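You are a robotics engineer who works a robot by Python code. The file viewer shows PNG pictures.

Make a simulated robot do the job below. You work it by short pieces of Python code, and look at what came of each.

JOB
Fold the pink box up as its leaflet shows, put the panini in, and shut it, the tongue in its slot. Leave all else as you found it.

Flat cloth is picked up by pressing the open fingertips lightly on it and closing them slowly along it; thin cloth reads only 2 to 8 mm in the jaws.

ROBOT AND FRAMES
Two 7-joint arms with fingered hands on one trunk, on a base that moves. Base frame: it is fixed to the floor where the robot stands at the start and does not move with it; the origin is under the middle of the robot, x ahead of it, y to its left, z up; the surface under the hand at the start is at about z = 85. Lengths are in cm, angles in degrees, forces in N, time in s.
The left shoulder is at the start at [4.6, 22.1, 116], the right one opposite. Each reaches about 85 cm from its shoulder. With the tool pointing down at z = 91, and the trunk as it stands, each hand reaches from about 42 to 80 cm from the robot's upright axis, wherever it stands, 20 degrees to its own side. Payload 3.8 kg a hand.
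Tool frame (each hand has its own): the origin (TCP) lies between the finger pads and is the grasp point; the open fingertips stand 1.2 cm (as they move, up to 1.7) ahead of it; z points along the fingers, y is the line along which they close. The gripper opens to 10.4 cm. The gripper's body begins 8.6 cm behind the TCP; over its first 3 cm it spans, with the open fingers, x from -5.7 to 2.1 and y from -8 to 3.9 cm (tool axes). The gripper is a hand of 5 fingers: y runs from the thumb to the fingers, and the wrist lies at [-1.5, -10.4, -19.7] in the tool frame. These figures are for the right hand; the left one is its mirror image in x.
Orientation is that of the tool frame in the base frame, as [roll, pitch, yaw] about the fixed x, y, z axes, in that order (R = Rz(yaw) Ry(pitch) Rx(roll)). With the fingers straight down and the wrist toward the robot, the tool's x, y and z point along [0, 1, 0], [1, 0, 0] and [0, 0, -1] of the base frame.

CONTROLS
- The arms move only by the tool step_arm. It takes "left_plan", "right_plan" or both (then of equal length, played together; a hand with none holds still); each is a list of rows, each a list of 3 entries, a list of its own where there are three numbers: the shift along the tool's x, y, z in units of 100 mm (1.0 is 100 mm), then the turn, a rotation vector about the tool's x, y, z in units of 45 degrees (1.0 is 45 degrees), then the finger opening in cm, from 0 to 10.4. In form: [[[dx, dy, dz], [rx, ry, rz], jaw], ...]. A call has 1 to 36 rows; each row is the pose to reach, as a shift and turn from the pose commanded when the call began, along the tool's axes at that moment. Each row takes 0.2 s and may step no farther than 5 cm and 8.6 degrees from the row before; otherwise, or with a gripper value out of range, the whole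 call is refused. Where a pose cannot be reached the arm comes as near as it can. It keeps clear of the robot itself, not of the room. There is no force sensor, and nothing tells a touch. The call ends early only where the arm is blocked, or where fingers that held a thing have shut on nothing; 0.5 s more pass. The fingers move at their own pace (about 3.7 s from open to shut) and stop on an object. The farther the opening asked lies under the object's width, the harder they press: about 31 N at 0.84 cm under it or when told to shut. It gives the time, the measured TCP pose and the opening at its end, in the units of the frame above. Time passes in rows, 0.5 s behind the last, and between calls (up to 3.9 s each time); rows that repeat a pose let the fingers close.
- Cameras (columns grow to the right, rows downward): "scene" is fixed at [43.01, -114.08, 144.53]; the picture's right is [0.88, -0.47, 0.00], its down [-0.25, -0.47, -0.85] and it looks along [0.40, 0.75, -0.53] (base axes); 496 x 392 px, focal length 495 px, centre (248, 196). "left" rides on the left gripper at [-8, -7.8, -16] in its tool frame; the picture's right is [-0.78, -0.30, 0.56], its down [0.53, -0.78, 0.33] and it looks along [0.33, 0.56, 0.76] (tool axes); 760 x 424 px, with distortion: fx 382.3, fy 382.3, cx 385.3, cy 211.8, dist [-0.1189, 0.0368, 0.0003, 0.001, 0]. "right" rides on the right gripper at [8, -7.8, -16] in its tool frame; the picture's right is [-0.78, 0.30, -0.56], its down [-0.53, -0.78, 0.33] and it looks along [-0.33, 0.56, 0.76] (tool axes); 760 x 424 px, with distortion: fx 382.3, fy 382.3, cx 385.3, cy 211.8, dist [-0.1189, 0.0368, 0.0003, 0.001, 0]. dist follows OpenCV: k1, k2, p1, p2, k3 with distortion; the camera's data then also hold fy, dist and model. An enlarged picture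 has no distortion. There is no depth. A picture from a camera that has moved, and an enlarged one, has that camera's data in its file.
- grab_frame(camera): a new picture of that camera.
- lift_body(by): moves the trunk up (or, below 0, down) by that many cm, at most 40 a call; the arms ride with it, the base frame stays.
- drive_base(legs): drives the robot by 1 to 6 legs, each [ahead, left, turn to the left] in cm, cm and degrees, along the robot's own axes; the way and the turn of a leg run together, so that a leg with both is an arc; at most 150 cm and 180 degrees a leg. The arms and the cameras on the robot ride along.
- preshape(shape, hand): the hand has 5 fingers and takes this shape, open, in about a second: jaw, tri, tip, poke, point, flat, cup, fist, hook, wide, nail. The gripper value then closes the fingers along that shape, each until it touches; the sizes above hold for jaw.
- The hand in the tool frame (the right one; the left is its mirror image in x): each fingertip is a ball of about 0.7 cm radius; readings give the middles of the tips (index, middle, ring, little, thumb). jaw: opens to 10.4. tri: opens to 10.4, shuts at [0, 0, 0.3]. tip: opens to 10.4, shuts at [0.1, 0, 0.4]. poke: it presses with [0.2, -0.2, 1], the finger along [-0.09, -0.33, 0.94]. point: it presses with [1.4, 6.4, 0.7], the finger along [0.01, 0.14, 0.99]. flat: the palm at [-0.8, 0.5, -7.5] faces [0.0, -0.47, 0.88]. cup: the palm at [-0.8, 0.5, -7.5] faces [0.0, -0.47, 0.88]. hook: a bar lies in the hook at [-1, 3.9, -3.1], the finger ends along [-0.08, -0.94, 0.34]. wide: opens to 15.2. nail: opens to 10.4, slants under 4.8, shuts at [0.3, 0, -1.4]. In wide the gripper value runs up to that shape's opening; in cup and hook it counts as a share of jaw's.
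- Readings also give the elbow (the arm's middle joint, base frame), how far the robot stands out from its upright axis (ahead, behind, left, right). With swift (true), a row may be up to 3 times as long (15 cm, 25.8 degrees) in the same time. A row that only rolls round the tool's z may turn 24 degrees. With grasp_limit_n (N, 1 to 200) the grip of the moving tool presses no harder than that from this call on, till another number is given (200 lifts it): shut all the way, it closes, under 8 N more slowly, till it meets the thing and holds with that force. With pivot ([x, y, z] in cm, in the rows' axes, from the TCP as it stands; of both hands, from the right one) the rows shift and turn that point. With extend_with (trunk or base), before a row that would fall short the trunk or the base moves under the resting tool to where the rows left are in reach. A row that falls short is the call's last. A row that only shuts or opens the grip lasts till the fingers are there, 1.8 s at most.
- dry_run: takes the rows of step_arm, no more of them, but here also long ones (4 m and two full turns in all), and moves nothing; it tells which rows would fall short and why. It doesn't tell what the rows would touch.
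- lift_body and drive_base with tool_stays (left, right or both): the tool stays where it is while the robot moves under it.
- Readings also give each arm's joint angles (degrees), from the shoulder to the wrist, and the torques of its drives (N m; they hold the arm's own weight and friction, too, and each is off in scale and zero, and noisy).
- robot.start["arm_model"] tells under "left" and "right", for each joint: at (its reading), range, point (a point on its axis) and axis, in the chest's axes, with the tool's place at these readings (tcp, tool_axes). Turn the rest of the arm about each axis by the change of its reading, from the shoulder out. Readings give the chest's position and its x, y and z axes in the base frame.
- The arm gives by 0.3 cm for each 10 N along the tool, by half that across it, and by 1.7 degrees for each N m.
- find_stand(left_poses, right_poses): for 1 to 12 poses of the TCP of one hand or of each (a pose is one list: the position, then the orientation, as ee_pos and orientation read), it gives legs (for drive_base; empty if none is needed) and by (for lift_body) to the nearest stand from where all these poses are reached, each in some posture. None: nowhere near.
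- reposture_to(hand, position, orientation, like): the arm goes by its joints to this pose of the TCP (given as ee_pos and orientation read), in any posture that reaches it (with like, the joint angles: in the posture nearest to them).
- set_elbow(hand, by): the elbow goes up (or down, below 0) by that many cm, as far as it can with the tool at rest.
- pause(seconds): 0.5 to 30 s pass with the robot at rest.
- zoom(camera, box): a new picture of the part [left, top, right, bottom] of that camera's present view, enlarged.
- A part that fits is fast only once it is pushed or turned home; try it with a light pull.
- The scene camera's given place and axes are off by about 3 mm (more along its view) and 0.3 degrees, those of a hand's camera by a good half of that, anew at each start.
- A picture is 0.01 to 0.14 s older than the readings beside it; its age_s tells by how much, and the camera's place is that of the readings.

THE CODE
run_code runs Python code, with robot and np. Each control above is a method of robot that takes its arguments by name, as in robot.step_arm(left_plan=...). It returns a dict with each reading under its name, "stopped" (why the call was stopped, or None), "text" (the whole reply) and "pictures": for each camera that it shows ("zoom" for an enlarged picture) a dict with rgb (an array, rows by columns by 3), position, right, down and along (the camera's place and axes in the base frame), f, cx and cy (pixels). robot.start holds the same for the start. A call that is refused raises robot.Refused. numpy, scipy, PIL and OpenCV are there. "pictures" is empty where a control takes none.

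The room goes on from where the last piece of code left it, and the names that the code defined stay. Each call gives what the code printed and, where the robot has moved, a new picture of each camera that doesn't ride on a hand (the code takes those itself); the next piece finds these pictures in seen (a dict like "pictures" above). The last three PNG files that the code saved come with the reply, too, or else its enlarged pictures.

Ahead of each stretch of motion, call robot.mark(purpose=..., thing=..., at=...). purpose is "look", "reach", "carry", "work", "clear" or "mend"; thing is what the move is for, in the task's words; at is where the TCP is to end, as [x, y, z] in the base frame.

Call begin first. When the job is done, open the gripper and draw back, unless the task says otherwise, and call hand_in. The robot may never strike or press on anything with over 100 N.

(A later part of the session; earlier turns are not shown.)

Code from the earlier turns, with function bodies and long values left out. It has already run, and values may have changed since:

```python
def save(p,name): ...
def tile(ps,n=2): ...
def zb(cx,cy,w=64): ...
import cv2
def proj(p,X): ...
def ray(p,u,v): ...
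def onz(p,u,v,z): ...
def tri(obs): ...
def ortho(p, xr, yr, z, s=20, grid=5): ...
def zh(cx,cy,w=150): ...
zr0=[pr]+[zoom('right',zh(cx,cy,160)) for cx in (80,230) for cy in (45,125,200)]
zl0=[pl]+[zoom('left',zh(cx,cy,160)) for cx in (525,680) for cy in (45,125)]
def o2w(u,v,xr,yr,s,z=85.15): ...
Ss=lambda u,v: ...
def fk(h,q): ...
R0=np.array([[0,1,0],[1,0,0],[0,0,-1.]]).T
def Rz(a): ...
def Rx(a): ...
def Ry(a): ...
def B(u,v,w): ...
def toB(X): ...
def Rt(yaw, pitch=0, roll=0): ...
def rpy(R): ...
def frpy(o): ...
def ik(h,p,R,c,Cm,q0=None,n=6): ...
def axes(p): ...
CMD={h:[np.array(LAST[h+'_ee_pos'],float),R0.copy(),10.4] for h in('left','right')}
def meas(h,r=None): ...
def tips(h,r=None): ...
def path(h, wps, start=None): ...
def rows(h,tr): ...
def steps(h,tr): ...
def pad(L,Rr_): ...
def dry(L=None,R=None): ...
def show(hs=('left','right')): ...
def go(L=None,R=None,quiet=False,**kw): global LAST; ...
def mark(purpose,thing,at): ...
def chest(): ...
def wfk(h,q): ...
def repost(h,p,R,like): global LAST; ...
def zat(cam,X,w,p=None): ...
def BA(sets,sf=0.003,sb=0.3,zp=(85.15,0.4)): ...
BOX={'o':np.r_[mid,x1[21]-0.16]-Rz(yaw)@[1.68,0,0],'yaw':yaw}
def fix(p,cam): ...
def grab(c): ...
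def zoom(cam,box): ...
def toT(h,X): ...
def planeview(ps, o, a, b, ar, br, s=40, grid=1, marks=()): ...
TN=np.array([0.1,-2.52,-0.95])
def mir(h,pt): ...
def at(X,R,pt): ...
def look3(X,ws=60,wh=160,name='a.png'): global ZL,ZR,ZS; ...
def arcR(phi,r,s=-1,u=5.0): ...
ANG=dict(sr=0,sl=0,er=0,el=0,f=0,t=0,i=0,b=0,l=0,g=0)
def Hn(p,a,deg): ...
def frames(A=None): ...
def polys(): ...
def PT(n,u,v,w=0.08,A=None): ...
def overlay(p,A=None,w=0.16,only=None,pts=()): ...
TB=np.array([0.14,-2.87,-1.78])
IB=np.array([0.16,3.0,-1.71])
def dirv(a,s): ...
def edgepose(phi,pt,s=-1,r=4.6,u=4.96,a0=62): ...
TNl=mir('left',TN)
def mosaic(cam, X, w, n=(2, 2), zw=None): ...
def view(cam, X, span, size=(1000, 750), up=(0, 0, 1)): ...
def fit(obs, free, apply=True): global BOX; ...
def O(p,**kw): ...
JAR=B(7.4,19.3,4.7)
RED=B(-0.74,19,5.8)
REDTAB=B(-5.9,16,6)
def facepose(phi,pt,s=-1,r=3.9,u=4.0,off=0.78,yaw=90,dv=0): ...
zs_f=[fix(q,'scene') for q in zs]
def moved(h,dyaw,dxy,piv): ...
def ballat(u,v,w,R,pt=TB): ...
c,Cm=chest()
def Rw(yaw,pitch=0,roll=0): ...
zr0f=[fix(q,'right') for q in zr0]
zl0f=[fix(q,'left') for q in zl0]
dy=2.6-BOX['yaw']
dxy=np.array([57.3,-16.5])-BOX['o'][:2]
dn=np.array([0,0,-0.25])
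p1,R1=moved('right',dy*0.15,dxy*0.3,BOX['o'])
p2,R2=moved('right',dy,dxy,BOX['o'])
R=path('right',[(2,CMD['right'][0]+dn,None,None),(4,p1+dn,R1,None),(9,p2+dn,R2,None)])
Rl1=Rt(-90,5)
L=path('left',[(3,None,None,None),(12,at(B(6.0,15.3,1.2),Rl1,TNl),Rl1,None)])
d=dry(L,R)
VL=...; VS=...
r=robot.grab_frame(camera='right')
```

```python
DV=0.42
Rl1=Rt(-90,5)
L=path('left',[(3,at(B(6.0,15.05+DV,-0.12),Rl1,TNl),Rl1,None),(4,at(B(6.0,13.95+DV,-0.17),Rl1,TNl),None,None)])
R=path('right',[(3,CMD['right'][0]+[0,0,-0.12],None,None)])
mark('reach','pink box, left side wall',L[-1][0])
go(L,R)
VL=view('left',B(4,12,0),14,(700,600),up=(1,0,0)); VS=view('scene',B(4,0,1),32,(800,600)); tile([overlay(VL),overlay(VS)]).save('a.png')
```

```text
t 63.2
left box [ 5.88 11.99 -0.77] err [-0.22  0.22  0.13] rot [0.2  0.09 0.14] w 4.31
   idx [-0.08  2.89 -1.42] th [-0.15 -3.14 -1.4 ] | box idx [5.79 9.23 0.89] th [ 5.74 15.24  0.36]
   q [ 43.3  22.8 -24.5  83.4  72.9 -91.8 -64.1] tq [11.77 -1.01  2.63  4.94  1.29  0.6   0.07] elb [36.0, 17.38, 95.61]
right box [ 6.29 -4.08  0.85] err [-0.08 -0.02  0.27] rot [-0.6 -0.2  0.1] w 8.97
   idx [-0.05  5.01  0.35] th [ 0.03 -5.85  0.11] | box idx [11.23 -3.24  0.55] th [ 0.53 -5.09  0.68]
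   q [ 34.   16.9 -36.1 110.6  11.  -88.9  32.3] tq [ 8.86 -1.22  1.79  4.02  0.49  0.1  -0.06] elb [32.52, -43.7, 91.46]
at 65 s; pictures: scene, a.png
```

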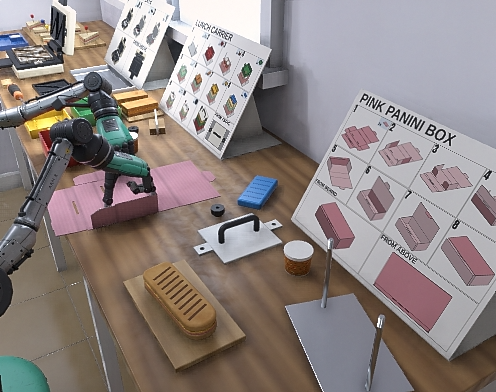

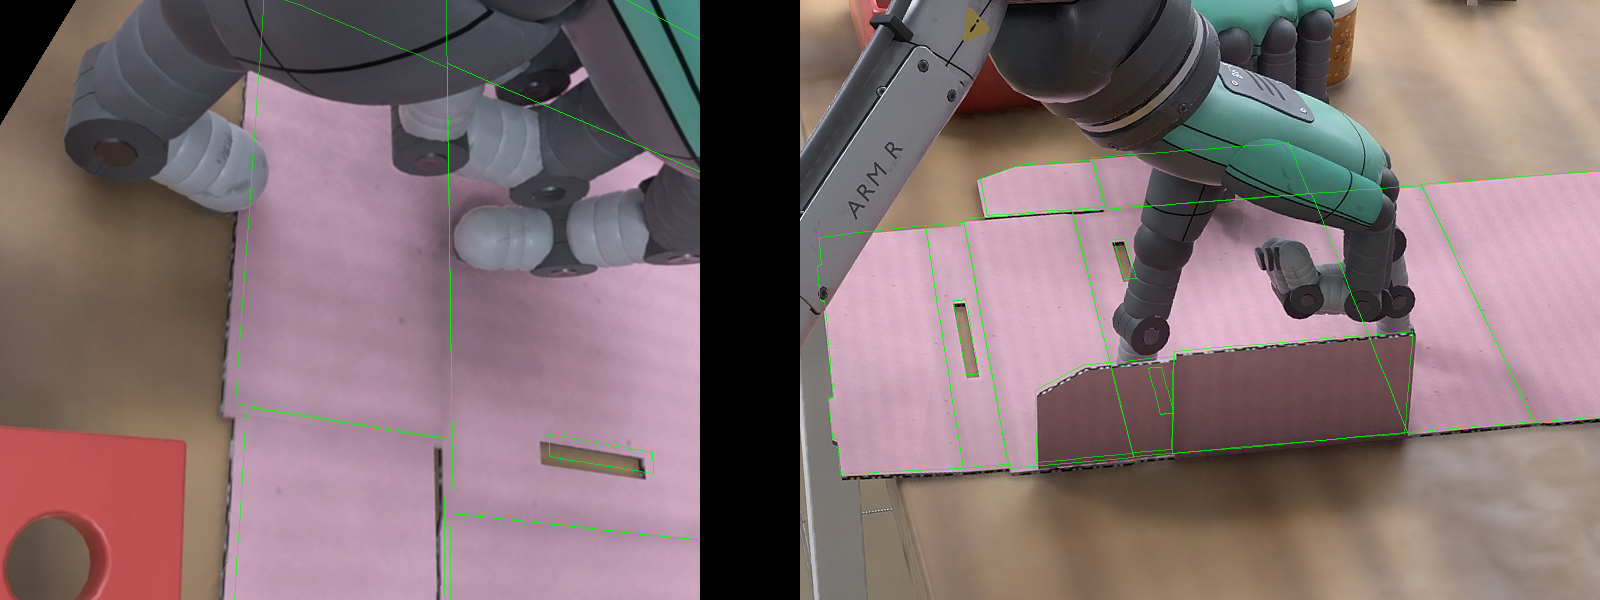

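```python
DV=0.33
def arcL(phi,r,off=0): return B(*(np.array([6.0,9.6+DV,0.05])+r*dirv(phi,1)+off*dirv(phi-90,1)))
wps=[]
for phi,pt,r_ in((4,5,4.35),(11,3,4.35),(19,0,4.38),(28,-3,4.4),(38,-5,4.4),(50,-6,4.4)):
    Rk=Rt(-90,pt); wps.append((2,at(arcL(phi,r_),Rk,TNl),Rk,None))
L=path('left',wps)
mark('work','pink box, left side wall',L[-1][0])
go(L)
VL=view('left',B(3,11,2),16,(700,600),up=(1,0,0)); VS=view('scene',B(4,0,1),32,(800,600)); tile([overlay(q,dict(sl=48)) for q in (VL,VS)]).save('a.png')
```

```text
t 67.5
left box [ 6.01 10.23  2.36] err [-0.09 -0.12  0.15] rot [ 0.1  -0.01 -0.07] w 4.31
   idx [-0.08  2.89 -1.42] th [-0.23 -3.01 -1.54] | box idx [5.93 7.2  3.46] th [ 5.77 13.06  4.21]
   q [ 50.   20.8 -31.   86.1  65.9 -96.9 -54.5] tq [14.08  1.25  4.98  4.68  0.51  0.18  0.09] elb [38.04, 16.28, 97.29]
right box [ 6.39 -4.11  0.91] err [ 0.03 -0.05  0.33] rot [-0.7 -0.1  0.2] w 8.86
   idx [0.18 4.84 0.54] th [ 0.03 -5.85  0.11] | box idx [11.13 -3.08  0.43] th [ 0.63 -5.11  0.73]
   q [ 34.   17.  -36.1 110.7  10.9 -88.8  32.4] tq [ 7.97 -1.14  1.53  3.54  0.64 -0.11 -0.11] elb [32.52, -43.7, 91.46]
at 69 s; pictures: scene, a.png
```

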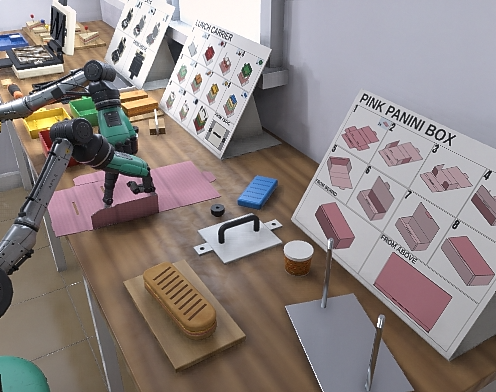

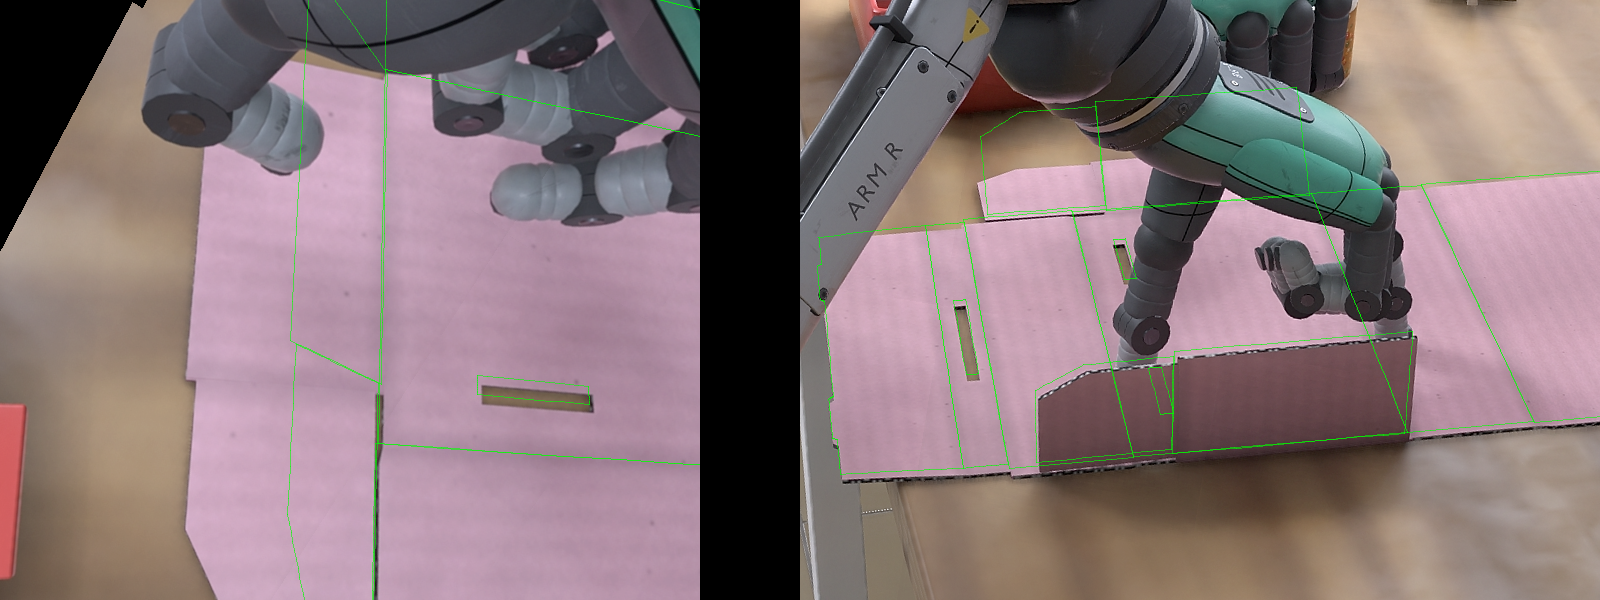

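```python
wps=[(5,at(B(6.0,15.2,0.7),Rl1,TNl),Rl1,None),(3,at(B(6.0,15.0,-0.15),Rl1,TNl),None,None),(5,at(B(6.0,13.65,-0.15),Rl1,TNl),None,None),
     (2,at(B(6.0,13.6,0.35),Rl1,TNl),None,None),(2,at(B(6.0,13.5,0.9),Rt(-90,3),TNl),Rt(-90,3),None)]
L=path('left',wps)
mark('mend','pink box, left side wall',L[-1][0])
go(L)
VL=view('left',B(4,12,0),14,(700,600),up=(1,0,0)); VS=view('scene',B(4,0,1),32,(800,600)); tile([overlay(VL),overlay(VS)]).save('a.png')
```

```text
t 73.1
left box [ 5.87 11.07 -0.06] err [-0.23  0.14 -0.14] rot [ 0.1   0.11 -0.26] w 4.38
   idx [-0.08  2.89 -1.42] th [-0.23 -3.01 -1.54] | box idx [5.8  8.26 1.5 ] th [ 5.63 14.16  1.33]
   q [ 44.4  22.2 -25.9  84.7  71.3 -92.2 -61.2] tq [13.57 -0.73  4.36  6.3   1.38  0.88  0.06] elb [36.13, 16.8, 95.76]
right box [ 6.38 -4.23  0.89] err [ 0.02 -0.17  0.31] rot [-0.6 -0.2  0.2] w 8.76
   idx [0.16 5.06 0.39] th [ 0.03 -5.85  0.11] | box idx [11.34 -3.18  0.55] th [ 0.62 -5.23  0.72]
   q [ 34.   17.  -36.1 110.6  11.  -88.9  32.3] tq [ 8.25 -1.64  1.62  4.1   0.69  0.14 -0.05] elb [32.52, -43.7, 91.46]
at 75 s; pictures: scene, a.png
```

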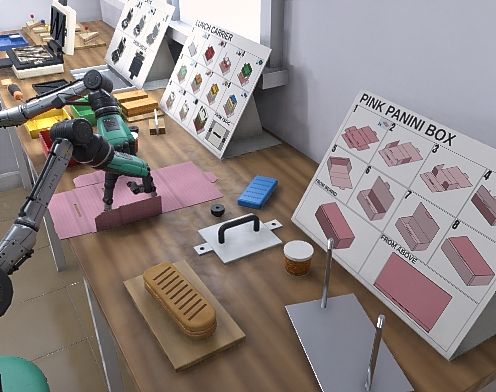

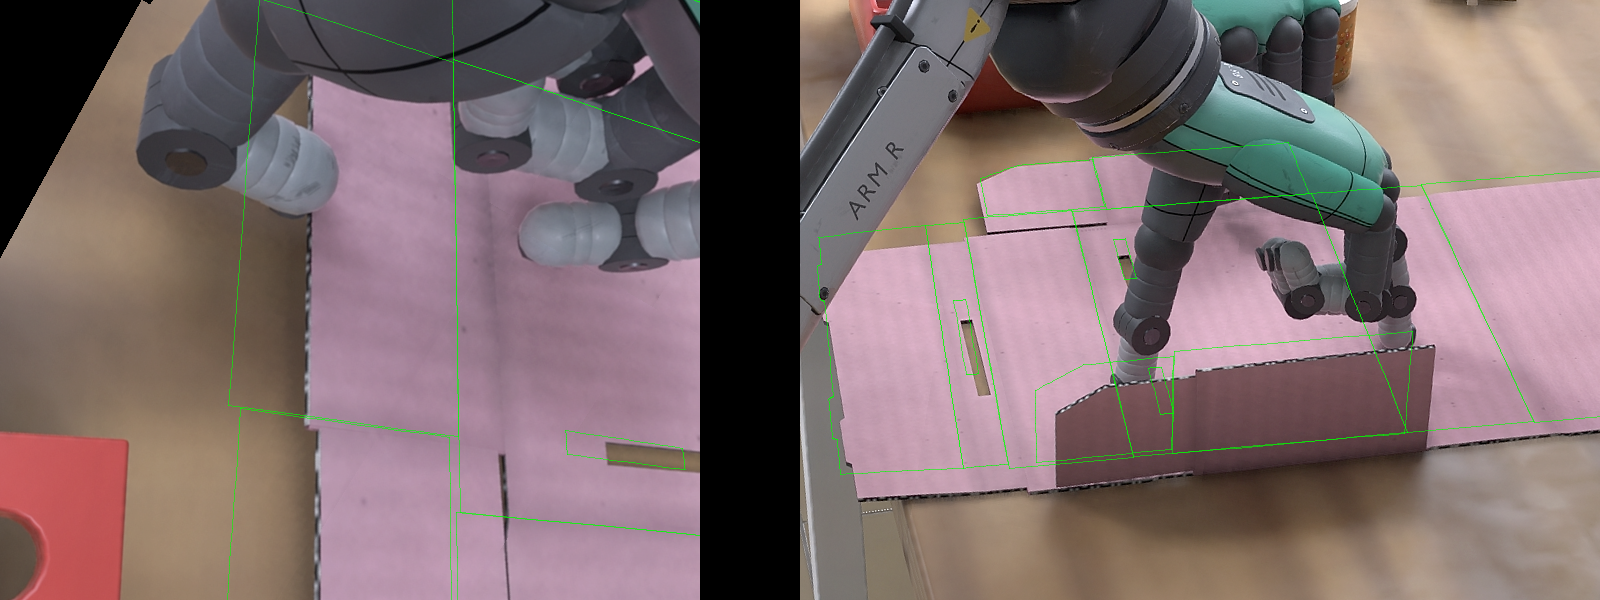

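```python
DV=-0.74
wps=[]
for phi,pt,r_ in((19,0,4.58),(28,-3,4.48),(38,-5,4.4),(48,-6,4.32),(58,-5,4.28)):
    Rk=Rt(-90,pt); wps.append((2,at(arcL(phi,r_),Rk,TNl),Rk,None))
L=path('left',wps)
mark('work','pink box, left side wall',L[-1][0])
go(L)
VL=view('left',B(2,7,1),22,(800,700),up=(1,0,0)); VS=view('scene',B(6,-2,1),44,(1200,700)); save(VS,'a.png'); save(VL,'b.png')
```

```text
t 77.3
left box [5.88 8.68 2.54] err [-0.22 -0.02  0.03] rot [-0.1   0.2   0.02] w 4.38
   idx [-0.08  2.89 -1.42] th [-0.18 -2.95 -1.57] | box idx [5.79 5.68 3.71] th [ 5.69 11.49  4.36]
   q [ 50.2  19.4 -31.4  86.2  65.8 -96.1 -53.5] tq [13.87  1.07  5.5   5.41  0.6   0.37  0.05] elb [38.39, 15.43, 97.12]
right box [ 6.5  -3.94  0.91] err [0.13 0.12 0.33] rot [-0.6  0.  -0.1] w 8.82
   idx [0.03 4.99 0.35] th [ 0.03 -5.85  0.11] | box idx [11.4  -3.01  0.61] th [ 0.74 -4.98  0.74]
   q [ 34.1  16.9 -36.1 110.6  11.2 -88.7  32.2] tq [ 8.03 -0.34  2.14  3.56  0.35 -0.49 -0.1 ] elb [32.52, -43.7, 91.46]
at 79 s; pictures: scene, a.png, b.png
```

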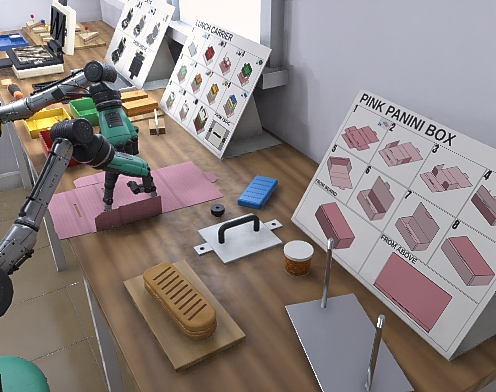

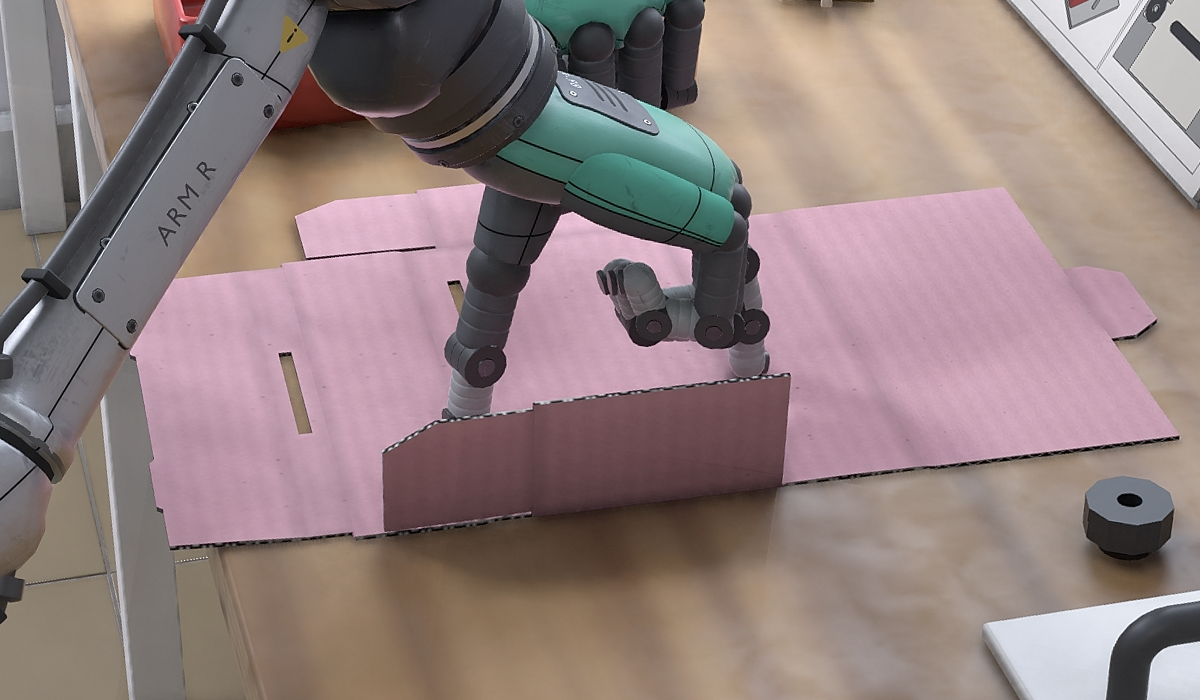

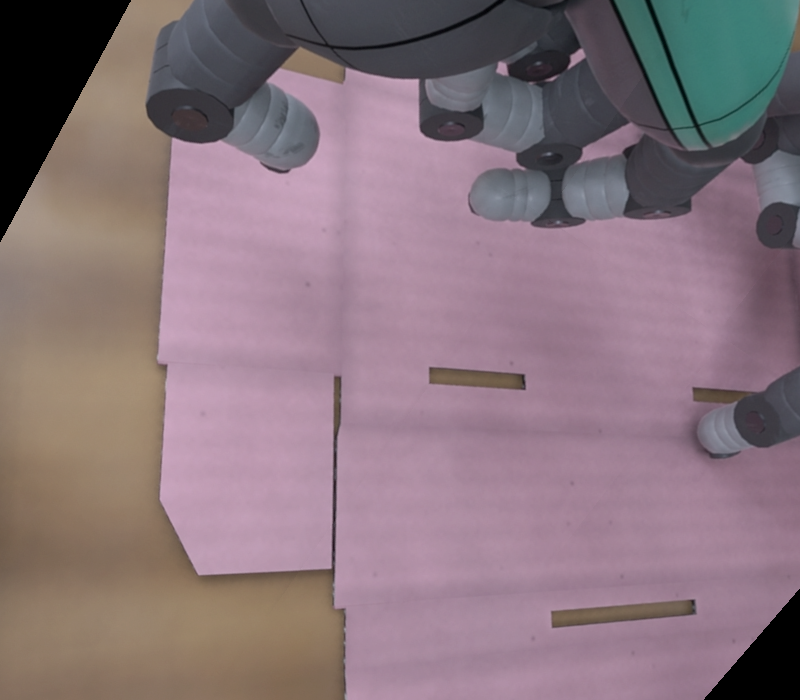

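```python
fit(O(VS,riw=(169,546),lft=(280,264),ts3=(278,353),ts1=(291,352),ts4=(299,434),ts2=(313,432),rft=(353,537),ls3=(447,281),ls1=(460,280),ll=(1003,187),lr=(1179,436),tbr=(1113,339),rbo=(789,373),rfo=(533,403),rc1=(437,420),rc2=(382,451),lc2=(294,215)),['x','y','yaw','sr','er','sl'])
fit(O(VL,ls1=(429,367),ls3=(429,384),ls2=(526,374),ls4=(526,390),rs1=(693,387),ts1=(551,611),ts3=(552,628),ts4=(697,614),lft=(335,608)),['x','y','yaw'],False)
R=path('right',[(2,CMD['right'][0]+[0,0,1.2],None,None),(6,B(6.0,-4.9,1.5),Rt(0,0),None),(4,B(6.0,-5.0,0.4),None,None),(2,B(6.0,-5.0,-0.6),None,None),(2,B(6.0,-5.0,-1.25),None,None)])
R=[(p,r,10.4 if k<1 else 4.4) for k,(p,r,j) in enumerate(R)]
L=path('left',[(10,at(B(6.0,15.5,0.8),Rl1,TNl),Rl1,None),(6,at(B(6.0,15.3,-0.12),Rl1,TNl),None,None)])
mark('mend','pink box, left side wall',L[-1][0])
go(L,R)
VL=view('left',B(4,12,0),14,(700,600),up=(1,0,0)); VS=view('scene',B(4,0,1),32,(800,600)); tile([overlay(VL),overlay(VS)]).save('a.png')
```

```text
delta {'x': 0.13, 'y': -1.38, 'yaw': 2.02, 'sr': 0.01, 'er': -0.21, 'sl': 2.23} res [0.08 0.06 0.01 0.01 0.02 0.04 0.05 0.01 0.01 0.04 0.03 0.11 0.01 0.02 0.08 0.02 0.05]
[ 57.95 -17.63  85.31] 0.25 {'sr': 83.4, 'sl': 2.2, 'er': -1.3, 'el': 0.0, 'f': 0.0, 't': 0.0, 'i': 0.0, 'b': 0.0, 'l': 0.0, 'g': 0.0}
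delta {'x': -0.05, 'y': 0.16, 'yaw': -0.11} res [0.03 0.03 0.02 0.02 0.02 0.02 0.03 0.05 0.02]
[ 57.91 -17.47  85.31] 0.14 {'sr': 83.4, 'sl': 2.2, 'er': -1.3, 'el': 0.0, 'f': 0.0, 't': 0.0, 'i': 0.0, 'b': 0.0, 'l': 0.0, 'g': 0.0}
t 82.6
left box [ 5.76 12.7  -0.85] err [-0.25 -0.   -0.  ] rot [0.1  0.1  0.04] w 4.38
   idx [-0.08  2.89 -1.42] th [-0.14 -3.06 -1.54] | box idx [5.58 9.95 0.81] th [ 5.74 15.89  0.42]
   q [ 42.6  22.8 -24.6  84.5  73.  -91.4 -63.3] tq [12.61  1.55  3.83  4.56  0.64  0.01  0.11] elb [35.09, 17.23, 94.98]
right box [ 5.81 -5.02 -0.73] err [-0.19 -0.02  0.52] rot [-0.2   0.2  -0.15] w 4.36
   idx [ 0.05  2.91 -1.36] th [ 0.09 -2.97 -1.52] | box idx [ 8.72 -4.97  0.64] th [ 2.84 -4.94  0.78]
   q [ 31.1  17.5 -35.2 110.8   6.3 -89.5  38.1] tq [ 8.36 -0.65  2.13  3.06 -0.02  0.06 -0.09] elb [31.2, -44.49, 90.94]
at 83 s; pictures: scene, a.png
```

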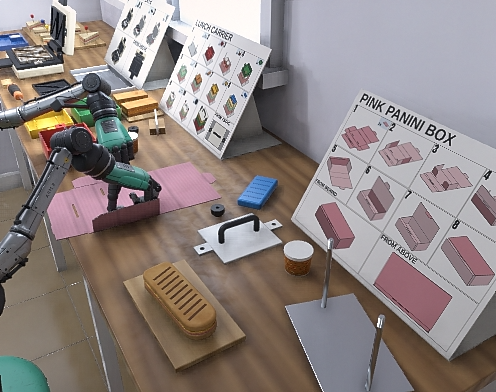

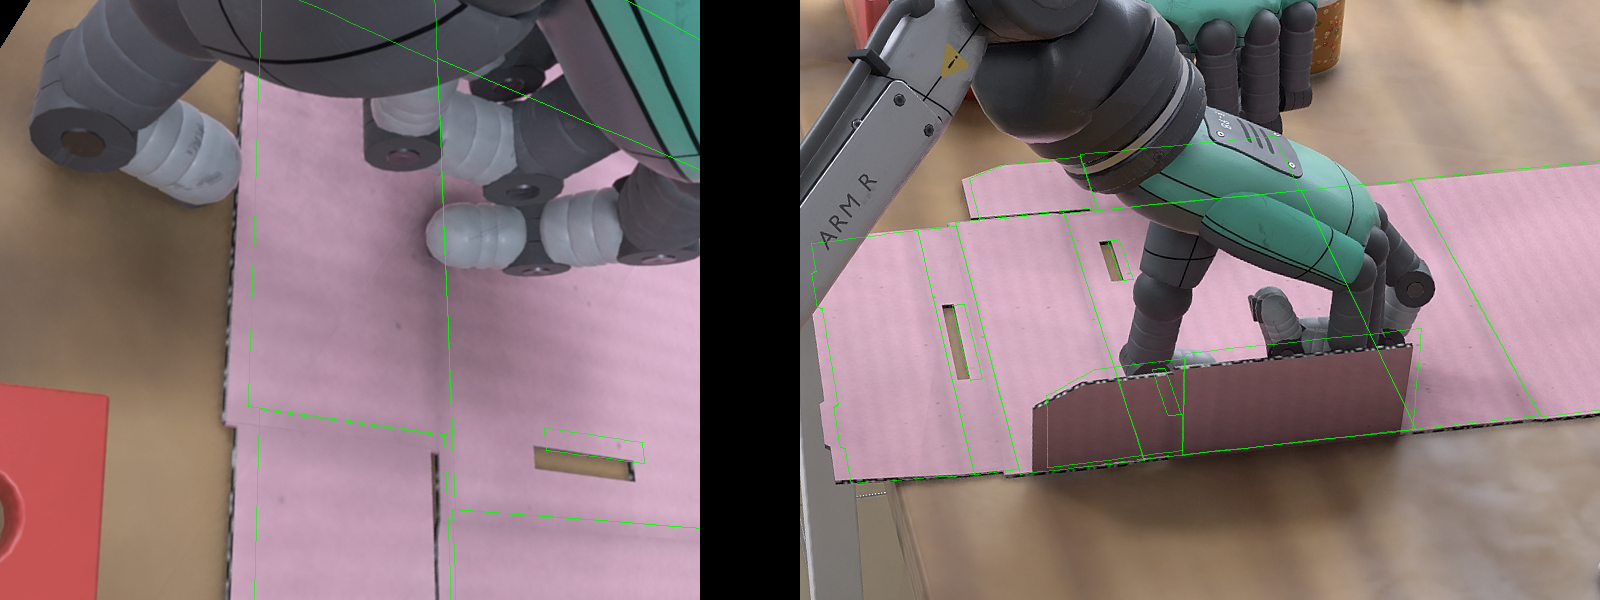

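```python
BOX['o']=B(-0.5,0.05,0)
def arcL(phi,r,off=0,dv=0): return B(*(np.array([6.4,9.6+dv,0.05])+r*dirv(phi,1)+off*dirv(phi-90,1)))
wps=[(2,at(B(6.4,14.8,-0.27),Rl1,TNl),None,None),(3,at(B(6.4,14.05,-0.25),Rl1,TNl),None,None)]
for phi,pt,r_,dv in((3,5,4.22,0.2),(11,4,4.22,0.12),(20,2,4.24,0.06),(30,0,4.27,0.02),(42,-3,4.32,0),(56,-3,4.36,0)):
    Rk=Rt(-90,pt); wps.append((2,at(arcL(phi,r_,dv=dv),Rk,TNl),Rk,None))
L=path('left',wps)
mark('work','pink box, left side wall',L[-1][0])
go(L)
VL=view('left',B(3,10,2),16,(700,600),up=(1,0,0)); VS=view('scene',B(4,0,1),32,(800,600)); tile([overlay(q,dict(sl=55)) for q in (VL,VS)]).save('a.png')
```

```text
t 86.5
left box [6.35 9.68 2.56] err [-0.15  0.11 -0.02] rot [-0.1  -0.1  -0.04] w 4.38
   idx [-0.08  2.89 -1.42] th [-0.14 -3.06 -1.54] | box idx [6.27 6.72 3.83] th [ 6.21 12.66  4.25]
   q [ 48.8  19.8 -30.2  87.7  66.3 -94.9 -51.7] tq [13.61 -0.74  4.78  5.02  1.01  0.44  0.05] elb [37.86, 15.49, 96.84]
right box [ 6.51 -5.05 -0.74] err [0.01 0.   0.51] rot [-0.7   0.3  -0.04] w 4.4
   idx [ 0.05  2.91 -1.36] th [ 0.09 -2.97 -1.52] | box idx [ 9.41 -5.    0.66] th [ 3.53 -4.97  0.74]
   q [ 31.6  18.2 -35.8 110.9   6.8 -89.2  38.9] tq [ 6.52 -0.36  1.15  2.93  0.5  -0.37 -0.07] elb [31.18, -44.59, 91.14]
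at 87 s; pictures: scene, a.png
```

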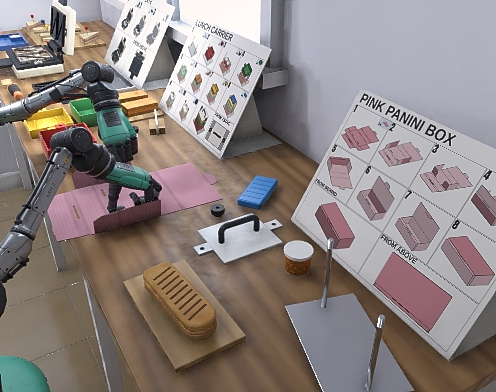

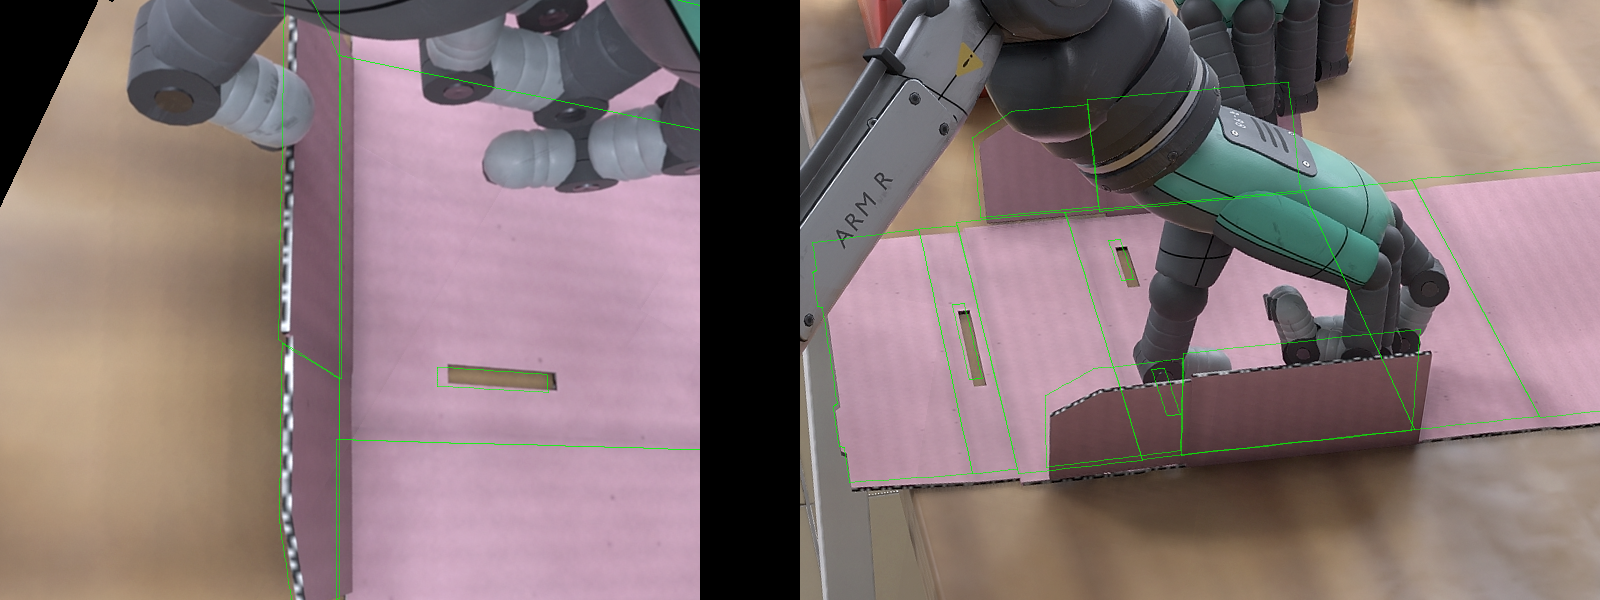

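```python
BOX['o']=B(0.1,-0.4,0)
wps=[]
for phi,pt,r_ in((70,2,4.38),(85,10,4.38),(100,18,4.25),(115,23,4.0),(129,25,3.9),(140,25,3.9)):
    Rk=Rt(-90,pt); wps.append((2,at(arcL(phi,r_,0.08,dv=0.12)-Rz(BOX['yaw'])@[0.1,0,0],Rk,TNl),Rk,None))
L=path('left',wps)
d=dry(L)
if 'short' not in d['text']:
    mark('work','pink box, left side wall',L[-1][0])
    go(L)
    VL=view('left',B(2,5,2),24,(800,600),up=(1,0,0)); VS=view('scene',B(4,0,1),32,(800,600)); VR=view('right',B(3,5,2),20,(800,600),up=(1,0,0)); tile([overlay(q,dict(sl=140,sr=73)) for q in (VL,VS,VR)]).save('a.png')
```

```text
left 12 rows, max step [0.8 4. ]
every row is in reach
left fingertips at the last pose, as now bent (base frame): [[63.7, -15.9, 90.6], [64.7, -11.5, 92.2], [66.3, -10.9, 92.8], [67.4, -10.4, 93.4], [63.7, -10.5, 88.2]]
t 89.5
left box [6.14 4.05 2.91] err [-0.26 -0.05  0.09] rot [-0.1  -0.02  0.05] w 4.38
   idx [-0.08  2.89 -1.42] th [-0.14 -3.06 -1.54] | box idx [6.06 2.04 5.42] th [6.01 7.48 3.01]
   q [ 38.9  13.8 -19.7  84.2  80.2 -83.6 -63.6] tq [12.7   0.35  3.36  5.72  0.72  0.45  0.06] elb [34.79, 13.07, 93.19]
right box [ 6.39 -4.63 -0.77] err [-0.01  0.02  0.48] rot [-0.6   0.3  -0.04] w 4.43
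   idx [ 0.05  2.91 -1.36] th [ 0.09 -2.97 -1.52] | box idx [ 9.29 -4.58  0.62] th [ 3.41 -4.55  0.72]
   q [ 31.6  18.2 -35.8 110.8   6.7 -89.3  39. ] tq [ 6.99 -0.62  1.28  2.79  0.31 -0.34 -0.09] elb [31.29, -44.55, 91.25]
at 89 s; pictures: scene, a.png
```

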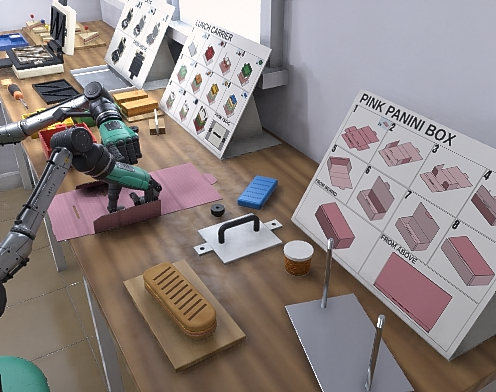

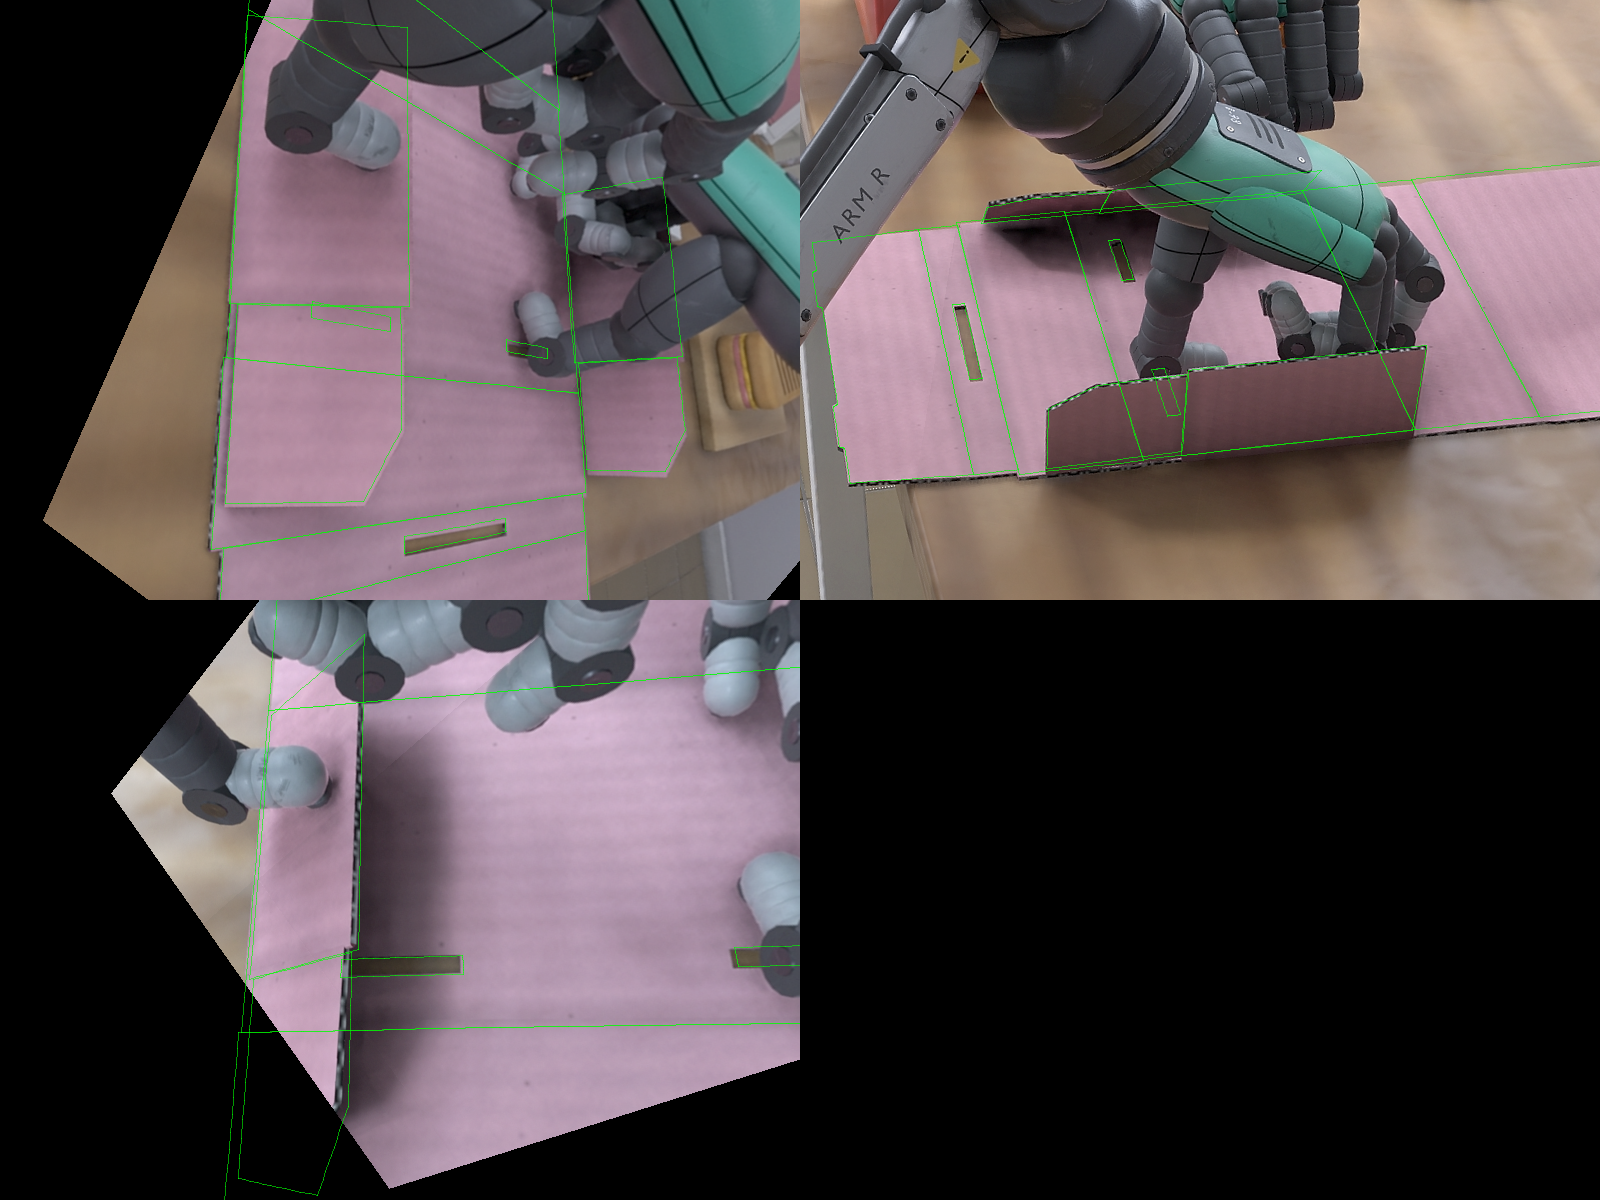

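```python
def seg(a,b,ra,rb=None,n=4):
    rb=rb or ra; return [tuple(np.array(a)*(1-t)+np.array(b)*t)+(ra*(1-t)+rb*t,) for t in np.linspace(0,1,n)]
BODY=dict(palm=seg((0.9,3.0,-8.2),(-4.3,2.4,-8.6),1.4)+seg((0.4,-0.5,-10.3),(-3.8,-0.8,-10.5),2.0)+seg((0,-4,-12.3),(-3.2,-4,-12.3),2.5,n=3),
 thenar=seg((0,-2.8,-9.5),(0,-4.6,-6.8),2.2,1.3,3),wrist=seg((-1.5,-7.3,-15.6),(-1.5,-10.4,-19.7),3.9,4.5,3)+[(-1.5,-13.7,-24.1,5.0)],
 cam=[(8.4,-8.45,-16.9,3.0)]+seg((7,-9.5,-18),(2,-9.5,-18.5),1.3))
NAIL=dict(thumb=seg((0.1,-4.6,-6.8),(0.1,-5.14,-2.73),1.0,0.95),tdist=seg((0.1,-5.14,-2.73),TB,0.75,0.7)+[(0.1,-2.6,-1.15,0.2)],
 index=seg((0.9,3.0,-8.2),(0.4,5.4,-4.7),0.9,0.85)+seg((0.4,5.4,-4.7),(0.2,4.6,-2.2),0.8,0.7)+seg((0.2,4.6,-2.2),IB,0.7)+[(0.1,2.7,-1.18,0.2)],
 curl=sum([seg((x,3.0+dy,-8.2),(x,3.1+dy,-3.6+dz),0.85)+seg((x,3.1+dy,-3.6+dz),(x,0.4+dy,-3.45+dz),0.8,0.7)+[(x,-0.46+dy,-4.4+dz,0.7)] for x,dy,dz in((-0.95,0,0),(-2.55,-0.35,-0.7),(-3.9,-0.5,-1.2))],[]))
def spheres(h,p,R,F=None):
    out={}
    for k,v in {**BODY,**(F or NAIL)}.items():
        a=np.array(v,float); out[k]=np.c_[p+(a[:,:3]*([-1,1,1] if h=='left' else 1))@R.T,a[:,3]]
    return out
def clear(l,r,FL=None,FR=None):
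    a=spheres('left',l[0],l[1],FL); b=spheres('right',r[0],r[1],FR); best=(99,)
    for ka,A in a.items():
        for kb,Bb in b.items():
            d=(np.linalg.norm(A[:,None,:3]-Bb[None,:,:3],axis=2)-A[:,None,3]-Bb[None,:,3]).min()
            if d<best[0]: best=(round(float(d),1),ka,kb)
    return best
def clears(L=None,R=None,FL=None,FR=None):
    d,n=pad(L,R); o=[clear(d['left'][i] if 'left' in d else CMD['left'],d['right'][i] if 'right' in d else CMD['right'],FL,FR)+(i,) for i in range(n)]
    print('hand-hand',min(o))
def panelgap(h,p,R,A,names=None,F=None):
    T=frames(A); S=spheres(h,p,R,F); out=[]; seen_=set()
    for n,pl_ in polys():
        if n in seen_ or (names and n not in names): continue
        seen_.add(n); q=np.array(pl_); Ti=np.linalg.inv(T[n]); cnt=q.astype(np.float32).reshape(-1,1,2)
        for k,s in S.items():
            X=toB(s[:,:3])@Ti[:3,:3].T+Ti[:3,3]
            dd=np.array([max(0,-cv2.pointPolygonTest(cnt,(float(x[0]),float(x[1])),True)) for x in X])
            out.append((round(float((np.hypot(dd,X[:,2]-0.08)-0.08-s[:,3]).min()),2),n,k))
    return sorted(out)[:4]
def earball(th,s,sw=85,r=3.9,h=3.1,off=0.78):
    n='l' if s>0 else 'r'; return PT('e'+n,1.45-r,s*(9.56+h),0.08-off,{'s'+n:sw,'e'+n:th})
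for th,yw in((-10,75),(30,65),(60,55),(90,48),(120,42),(140,40)):
    Rk=Rt(-yw,31); p=at(earball(th,1),Rk,mir('left',TB)); print(th,toB(earball(th,1)),clear((p,Rk),CMD['right']),panelgap('left',p,Rk,dict(sl=85,el=th),['sl','el']))
```

```text
-10 [-2.26 11.27  3.04] (2.3, 'index', 'cam') [(-0.0, 'el', 'tdist'), (0.87, 'el', 'curl'), (1.22, 'sl', 'curl'), (2.0, 'el', 'thumb')]
30 [-2.32  8.56  3.28] (0.4, 'palm', 'cam') [(-0.03, 'el', 'tdist'), (1.19, 'el', 'curl'), (1.54, 'sl', 'curl'), (2.19, 'el', 'thumb')]
60 [-1.18  6.85  3.43] (-0.3, 'palm', 'cam') [(-0.0, 'el', 'tdist'), (1.25, 'el', 'curl'), (1.95, 'el', 'thumb'), (2.06, 'sl', 'curl')]
90 [0.67 5.95 3.51] (0.3, 'palm', 'cam') [(0.0, 'el', 'tdist'), (1.35, 'el', 'thumb'), (1.39, 'el', 'curl'), (2.13, 'sl', 'thumb')]
120 [2.72 6.08 3.5 ] (0.9, 'palm', 'cam') [(0.0, 'el', 'tdist'), (0.45, 'el', 'thumb'), (1.01, 'sl', 'thumb'), (1.32, 'sl', 'tdist')]
140 [3.94 6.74 3.44] (1.9, 'palm', 'cam') [(-0.31, 'el', 'thumb'), (-0.11, 'el', 'tdist'), (0.13, 'sl', 'thumb'), (0.65, 'sl', 'tdist')]
at 89 s; pictures: none, as the robot has not moved
```

```python
def pivot(h,pt,Rn):
    p,R,_=CMD[h]; return at(p+R@pt,Rn,pt),Rn
for yr in (20,35,50):
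    rp=pivot('right',TN,Rt(yr,0)); print(yr,panelgap('right',*rp,dict(sr=73),['sr','er'])[0],clear(CMD['left'],rp),[clear((at(earball(th,1),Rt(-yw,31),mir('left',TB)),Rt(-yw,31)),rp) for th,yw in((-10,75),(30,65),(60,55),(90,48),(120,42),(140,38))])
```

```text
20 (2.18, 'sr', 'curl') (1.7, 'index', 'palm') [(4.4, 'index', 'cam'), (2.6, 'palm', 'cam'), (2.1, 'palm', 'cam'), (2.4, 'index', 'palm'), (2.1, 'index', 'palm'), (2.7, 'index', 'palm')]
35 (2.73, 'sr', 'thumb') (0.3, 'index', 'palm') [(6.4, 'index', 'cam'), (5.0, 'palm', 'cam'), (3.2, 'index', 'palm'), (1.8, 'index', 'palm'), (0.7, 'index', 'palm'), (1.7, 'index', 'palm')]
50 (2.25, 'sr', 'thumb') (-1.2, 'index', 'palm') [(7.0, 'index', 'palm'), (4.9, 'index', 'palm'), (2.7, 'index', 'palm'), (0.4, 'index', 'palm'), (-0.2, 'index', 'palm'), (1.3, 'index', 'palm')]
at 89 s; pictures: none, as the robot has not moved
```

```python
TBl=mir('left',TB)
R=path('right',[(3,*pivot('right',TN,Rt(0,5)),None),(8,*pivot('right',TN,Rt(20,5)),None),(3,*pivot('right',TN,Rt(20,0)),None)])
Rk=Rt(-90,25)
def la(phi,r_): return arcL(phi,r_,0.08,dv=0.12)-Rz(BOX['yaw'])@[0.1,0,0]
L=path('left',[(3,at(la(142,3.9),Rk,TNl),None,None),(14,None,None,None),(3,at(la(120,3.7),Rk,TNl),None,None),(3,at(la(98,3.2),Rk,TNl),None,None),(3,at(B(5.2,11.4,3.3),Rt(-88,29),TBl),Rt(-88,29),None),(7,at(B(-2.3,12.0,3.2),Rt(-75,31),TBl),Rt(-75,31),None)])
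clears(L,R); d=dry(L,R)
if 'short' not in d['text']:
    mark('reach','pink box, left ear',L[-1][0])
    go(L,R)
    VL=view('left',B(2,5,2),24,(800,600)); VS=view('scene',B(4,0,1),32,(800,600)); VR=view('right',B(3,7,2),20,(800,600),up=(1,0,0)); tile([overlay(q,dict(sl=80,sr=73)) for q in (VL,VS,VR)]).save('a.png')
```

```text
hand-hand (1.5, 'index', 'palm', 10)
left 33 rows, max step [1.2 1.9]
right 33 rows, max step [0.1 2.5]
every row is in reach
left fingertips at the last pose, as now bent (base frame): [[56.4, -10.9, 91.1], [56.2, -6.3, 92.3], [57.6, -5.2, 92.8], [58.5, -4.4, 93.3], [55.1, -6.0, 88.2]]
right fingertips at the last pose, as now bent (base frame): [[66.5, -20.6, 85.5], [63.8, -22.7, 88.8], [64.1, -24.3, 89.6], [64.4, -25.5, 90.2], [61.0, -22.7, 85.6]]
t 96.8
left box [-1.52  8.8   3.21] err [-0.23  0.02  0.06] rot [0.1  0.11 0.01] w 4.38
   idx [-0.08  2.89 -1.42] th [-0.14 -3.06 -1.54] | box idx [-1.14  7.08  5.91] th [-2.54 12.06  2.96]
   q [ 11.8  21.3  -7.4 114.6  79.2 -73.1 -53.9] tq [8.75 1.9  3.47 5.82 0.89 0.46 0.02] elb [22.56, 17.27, 89.11]
right box [ 6.13 -3.7  -0.75] err [-0.15  0.08  0.5 ] rot [-0.5   0.2  -0.14] w 4.38
   idx [ 0.05  2.91 -1.36] th [ 0.09 -2.97 -1.52] | box idx [ 8.83 -2.66  0.64] th [ 3.3  -4.65  0.74]
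   q [ 33.4  23.6 -35.7 110.5  22.6 -80.6  22.7] tq [ 7.55  2.25  3.13  2.44 -0.38 -0.25 -0.15] elb [31.6, -47.36, 92.31]
at 97 s; pictures: scene, a.png
```

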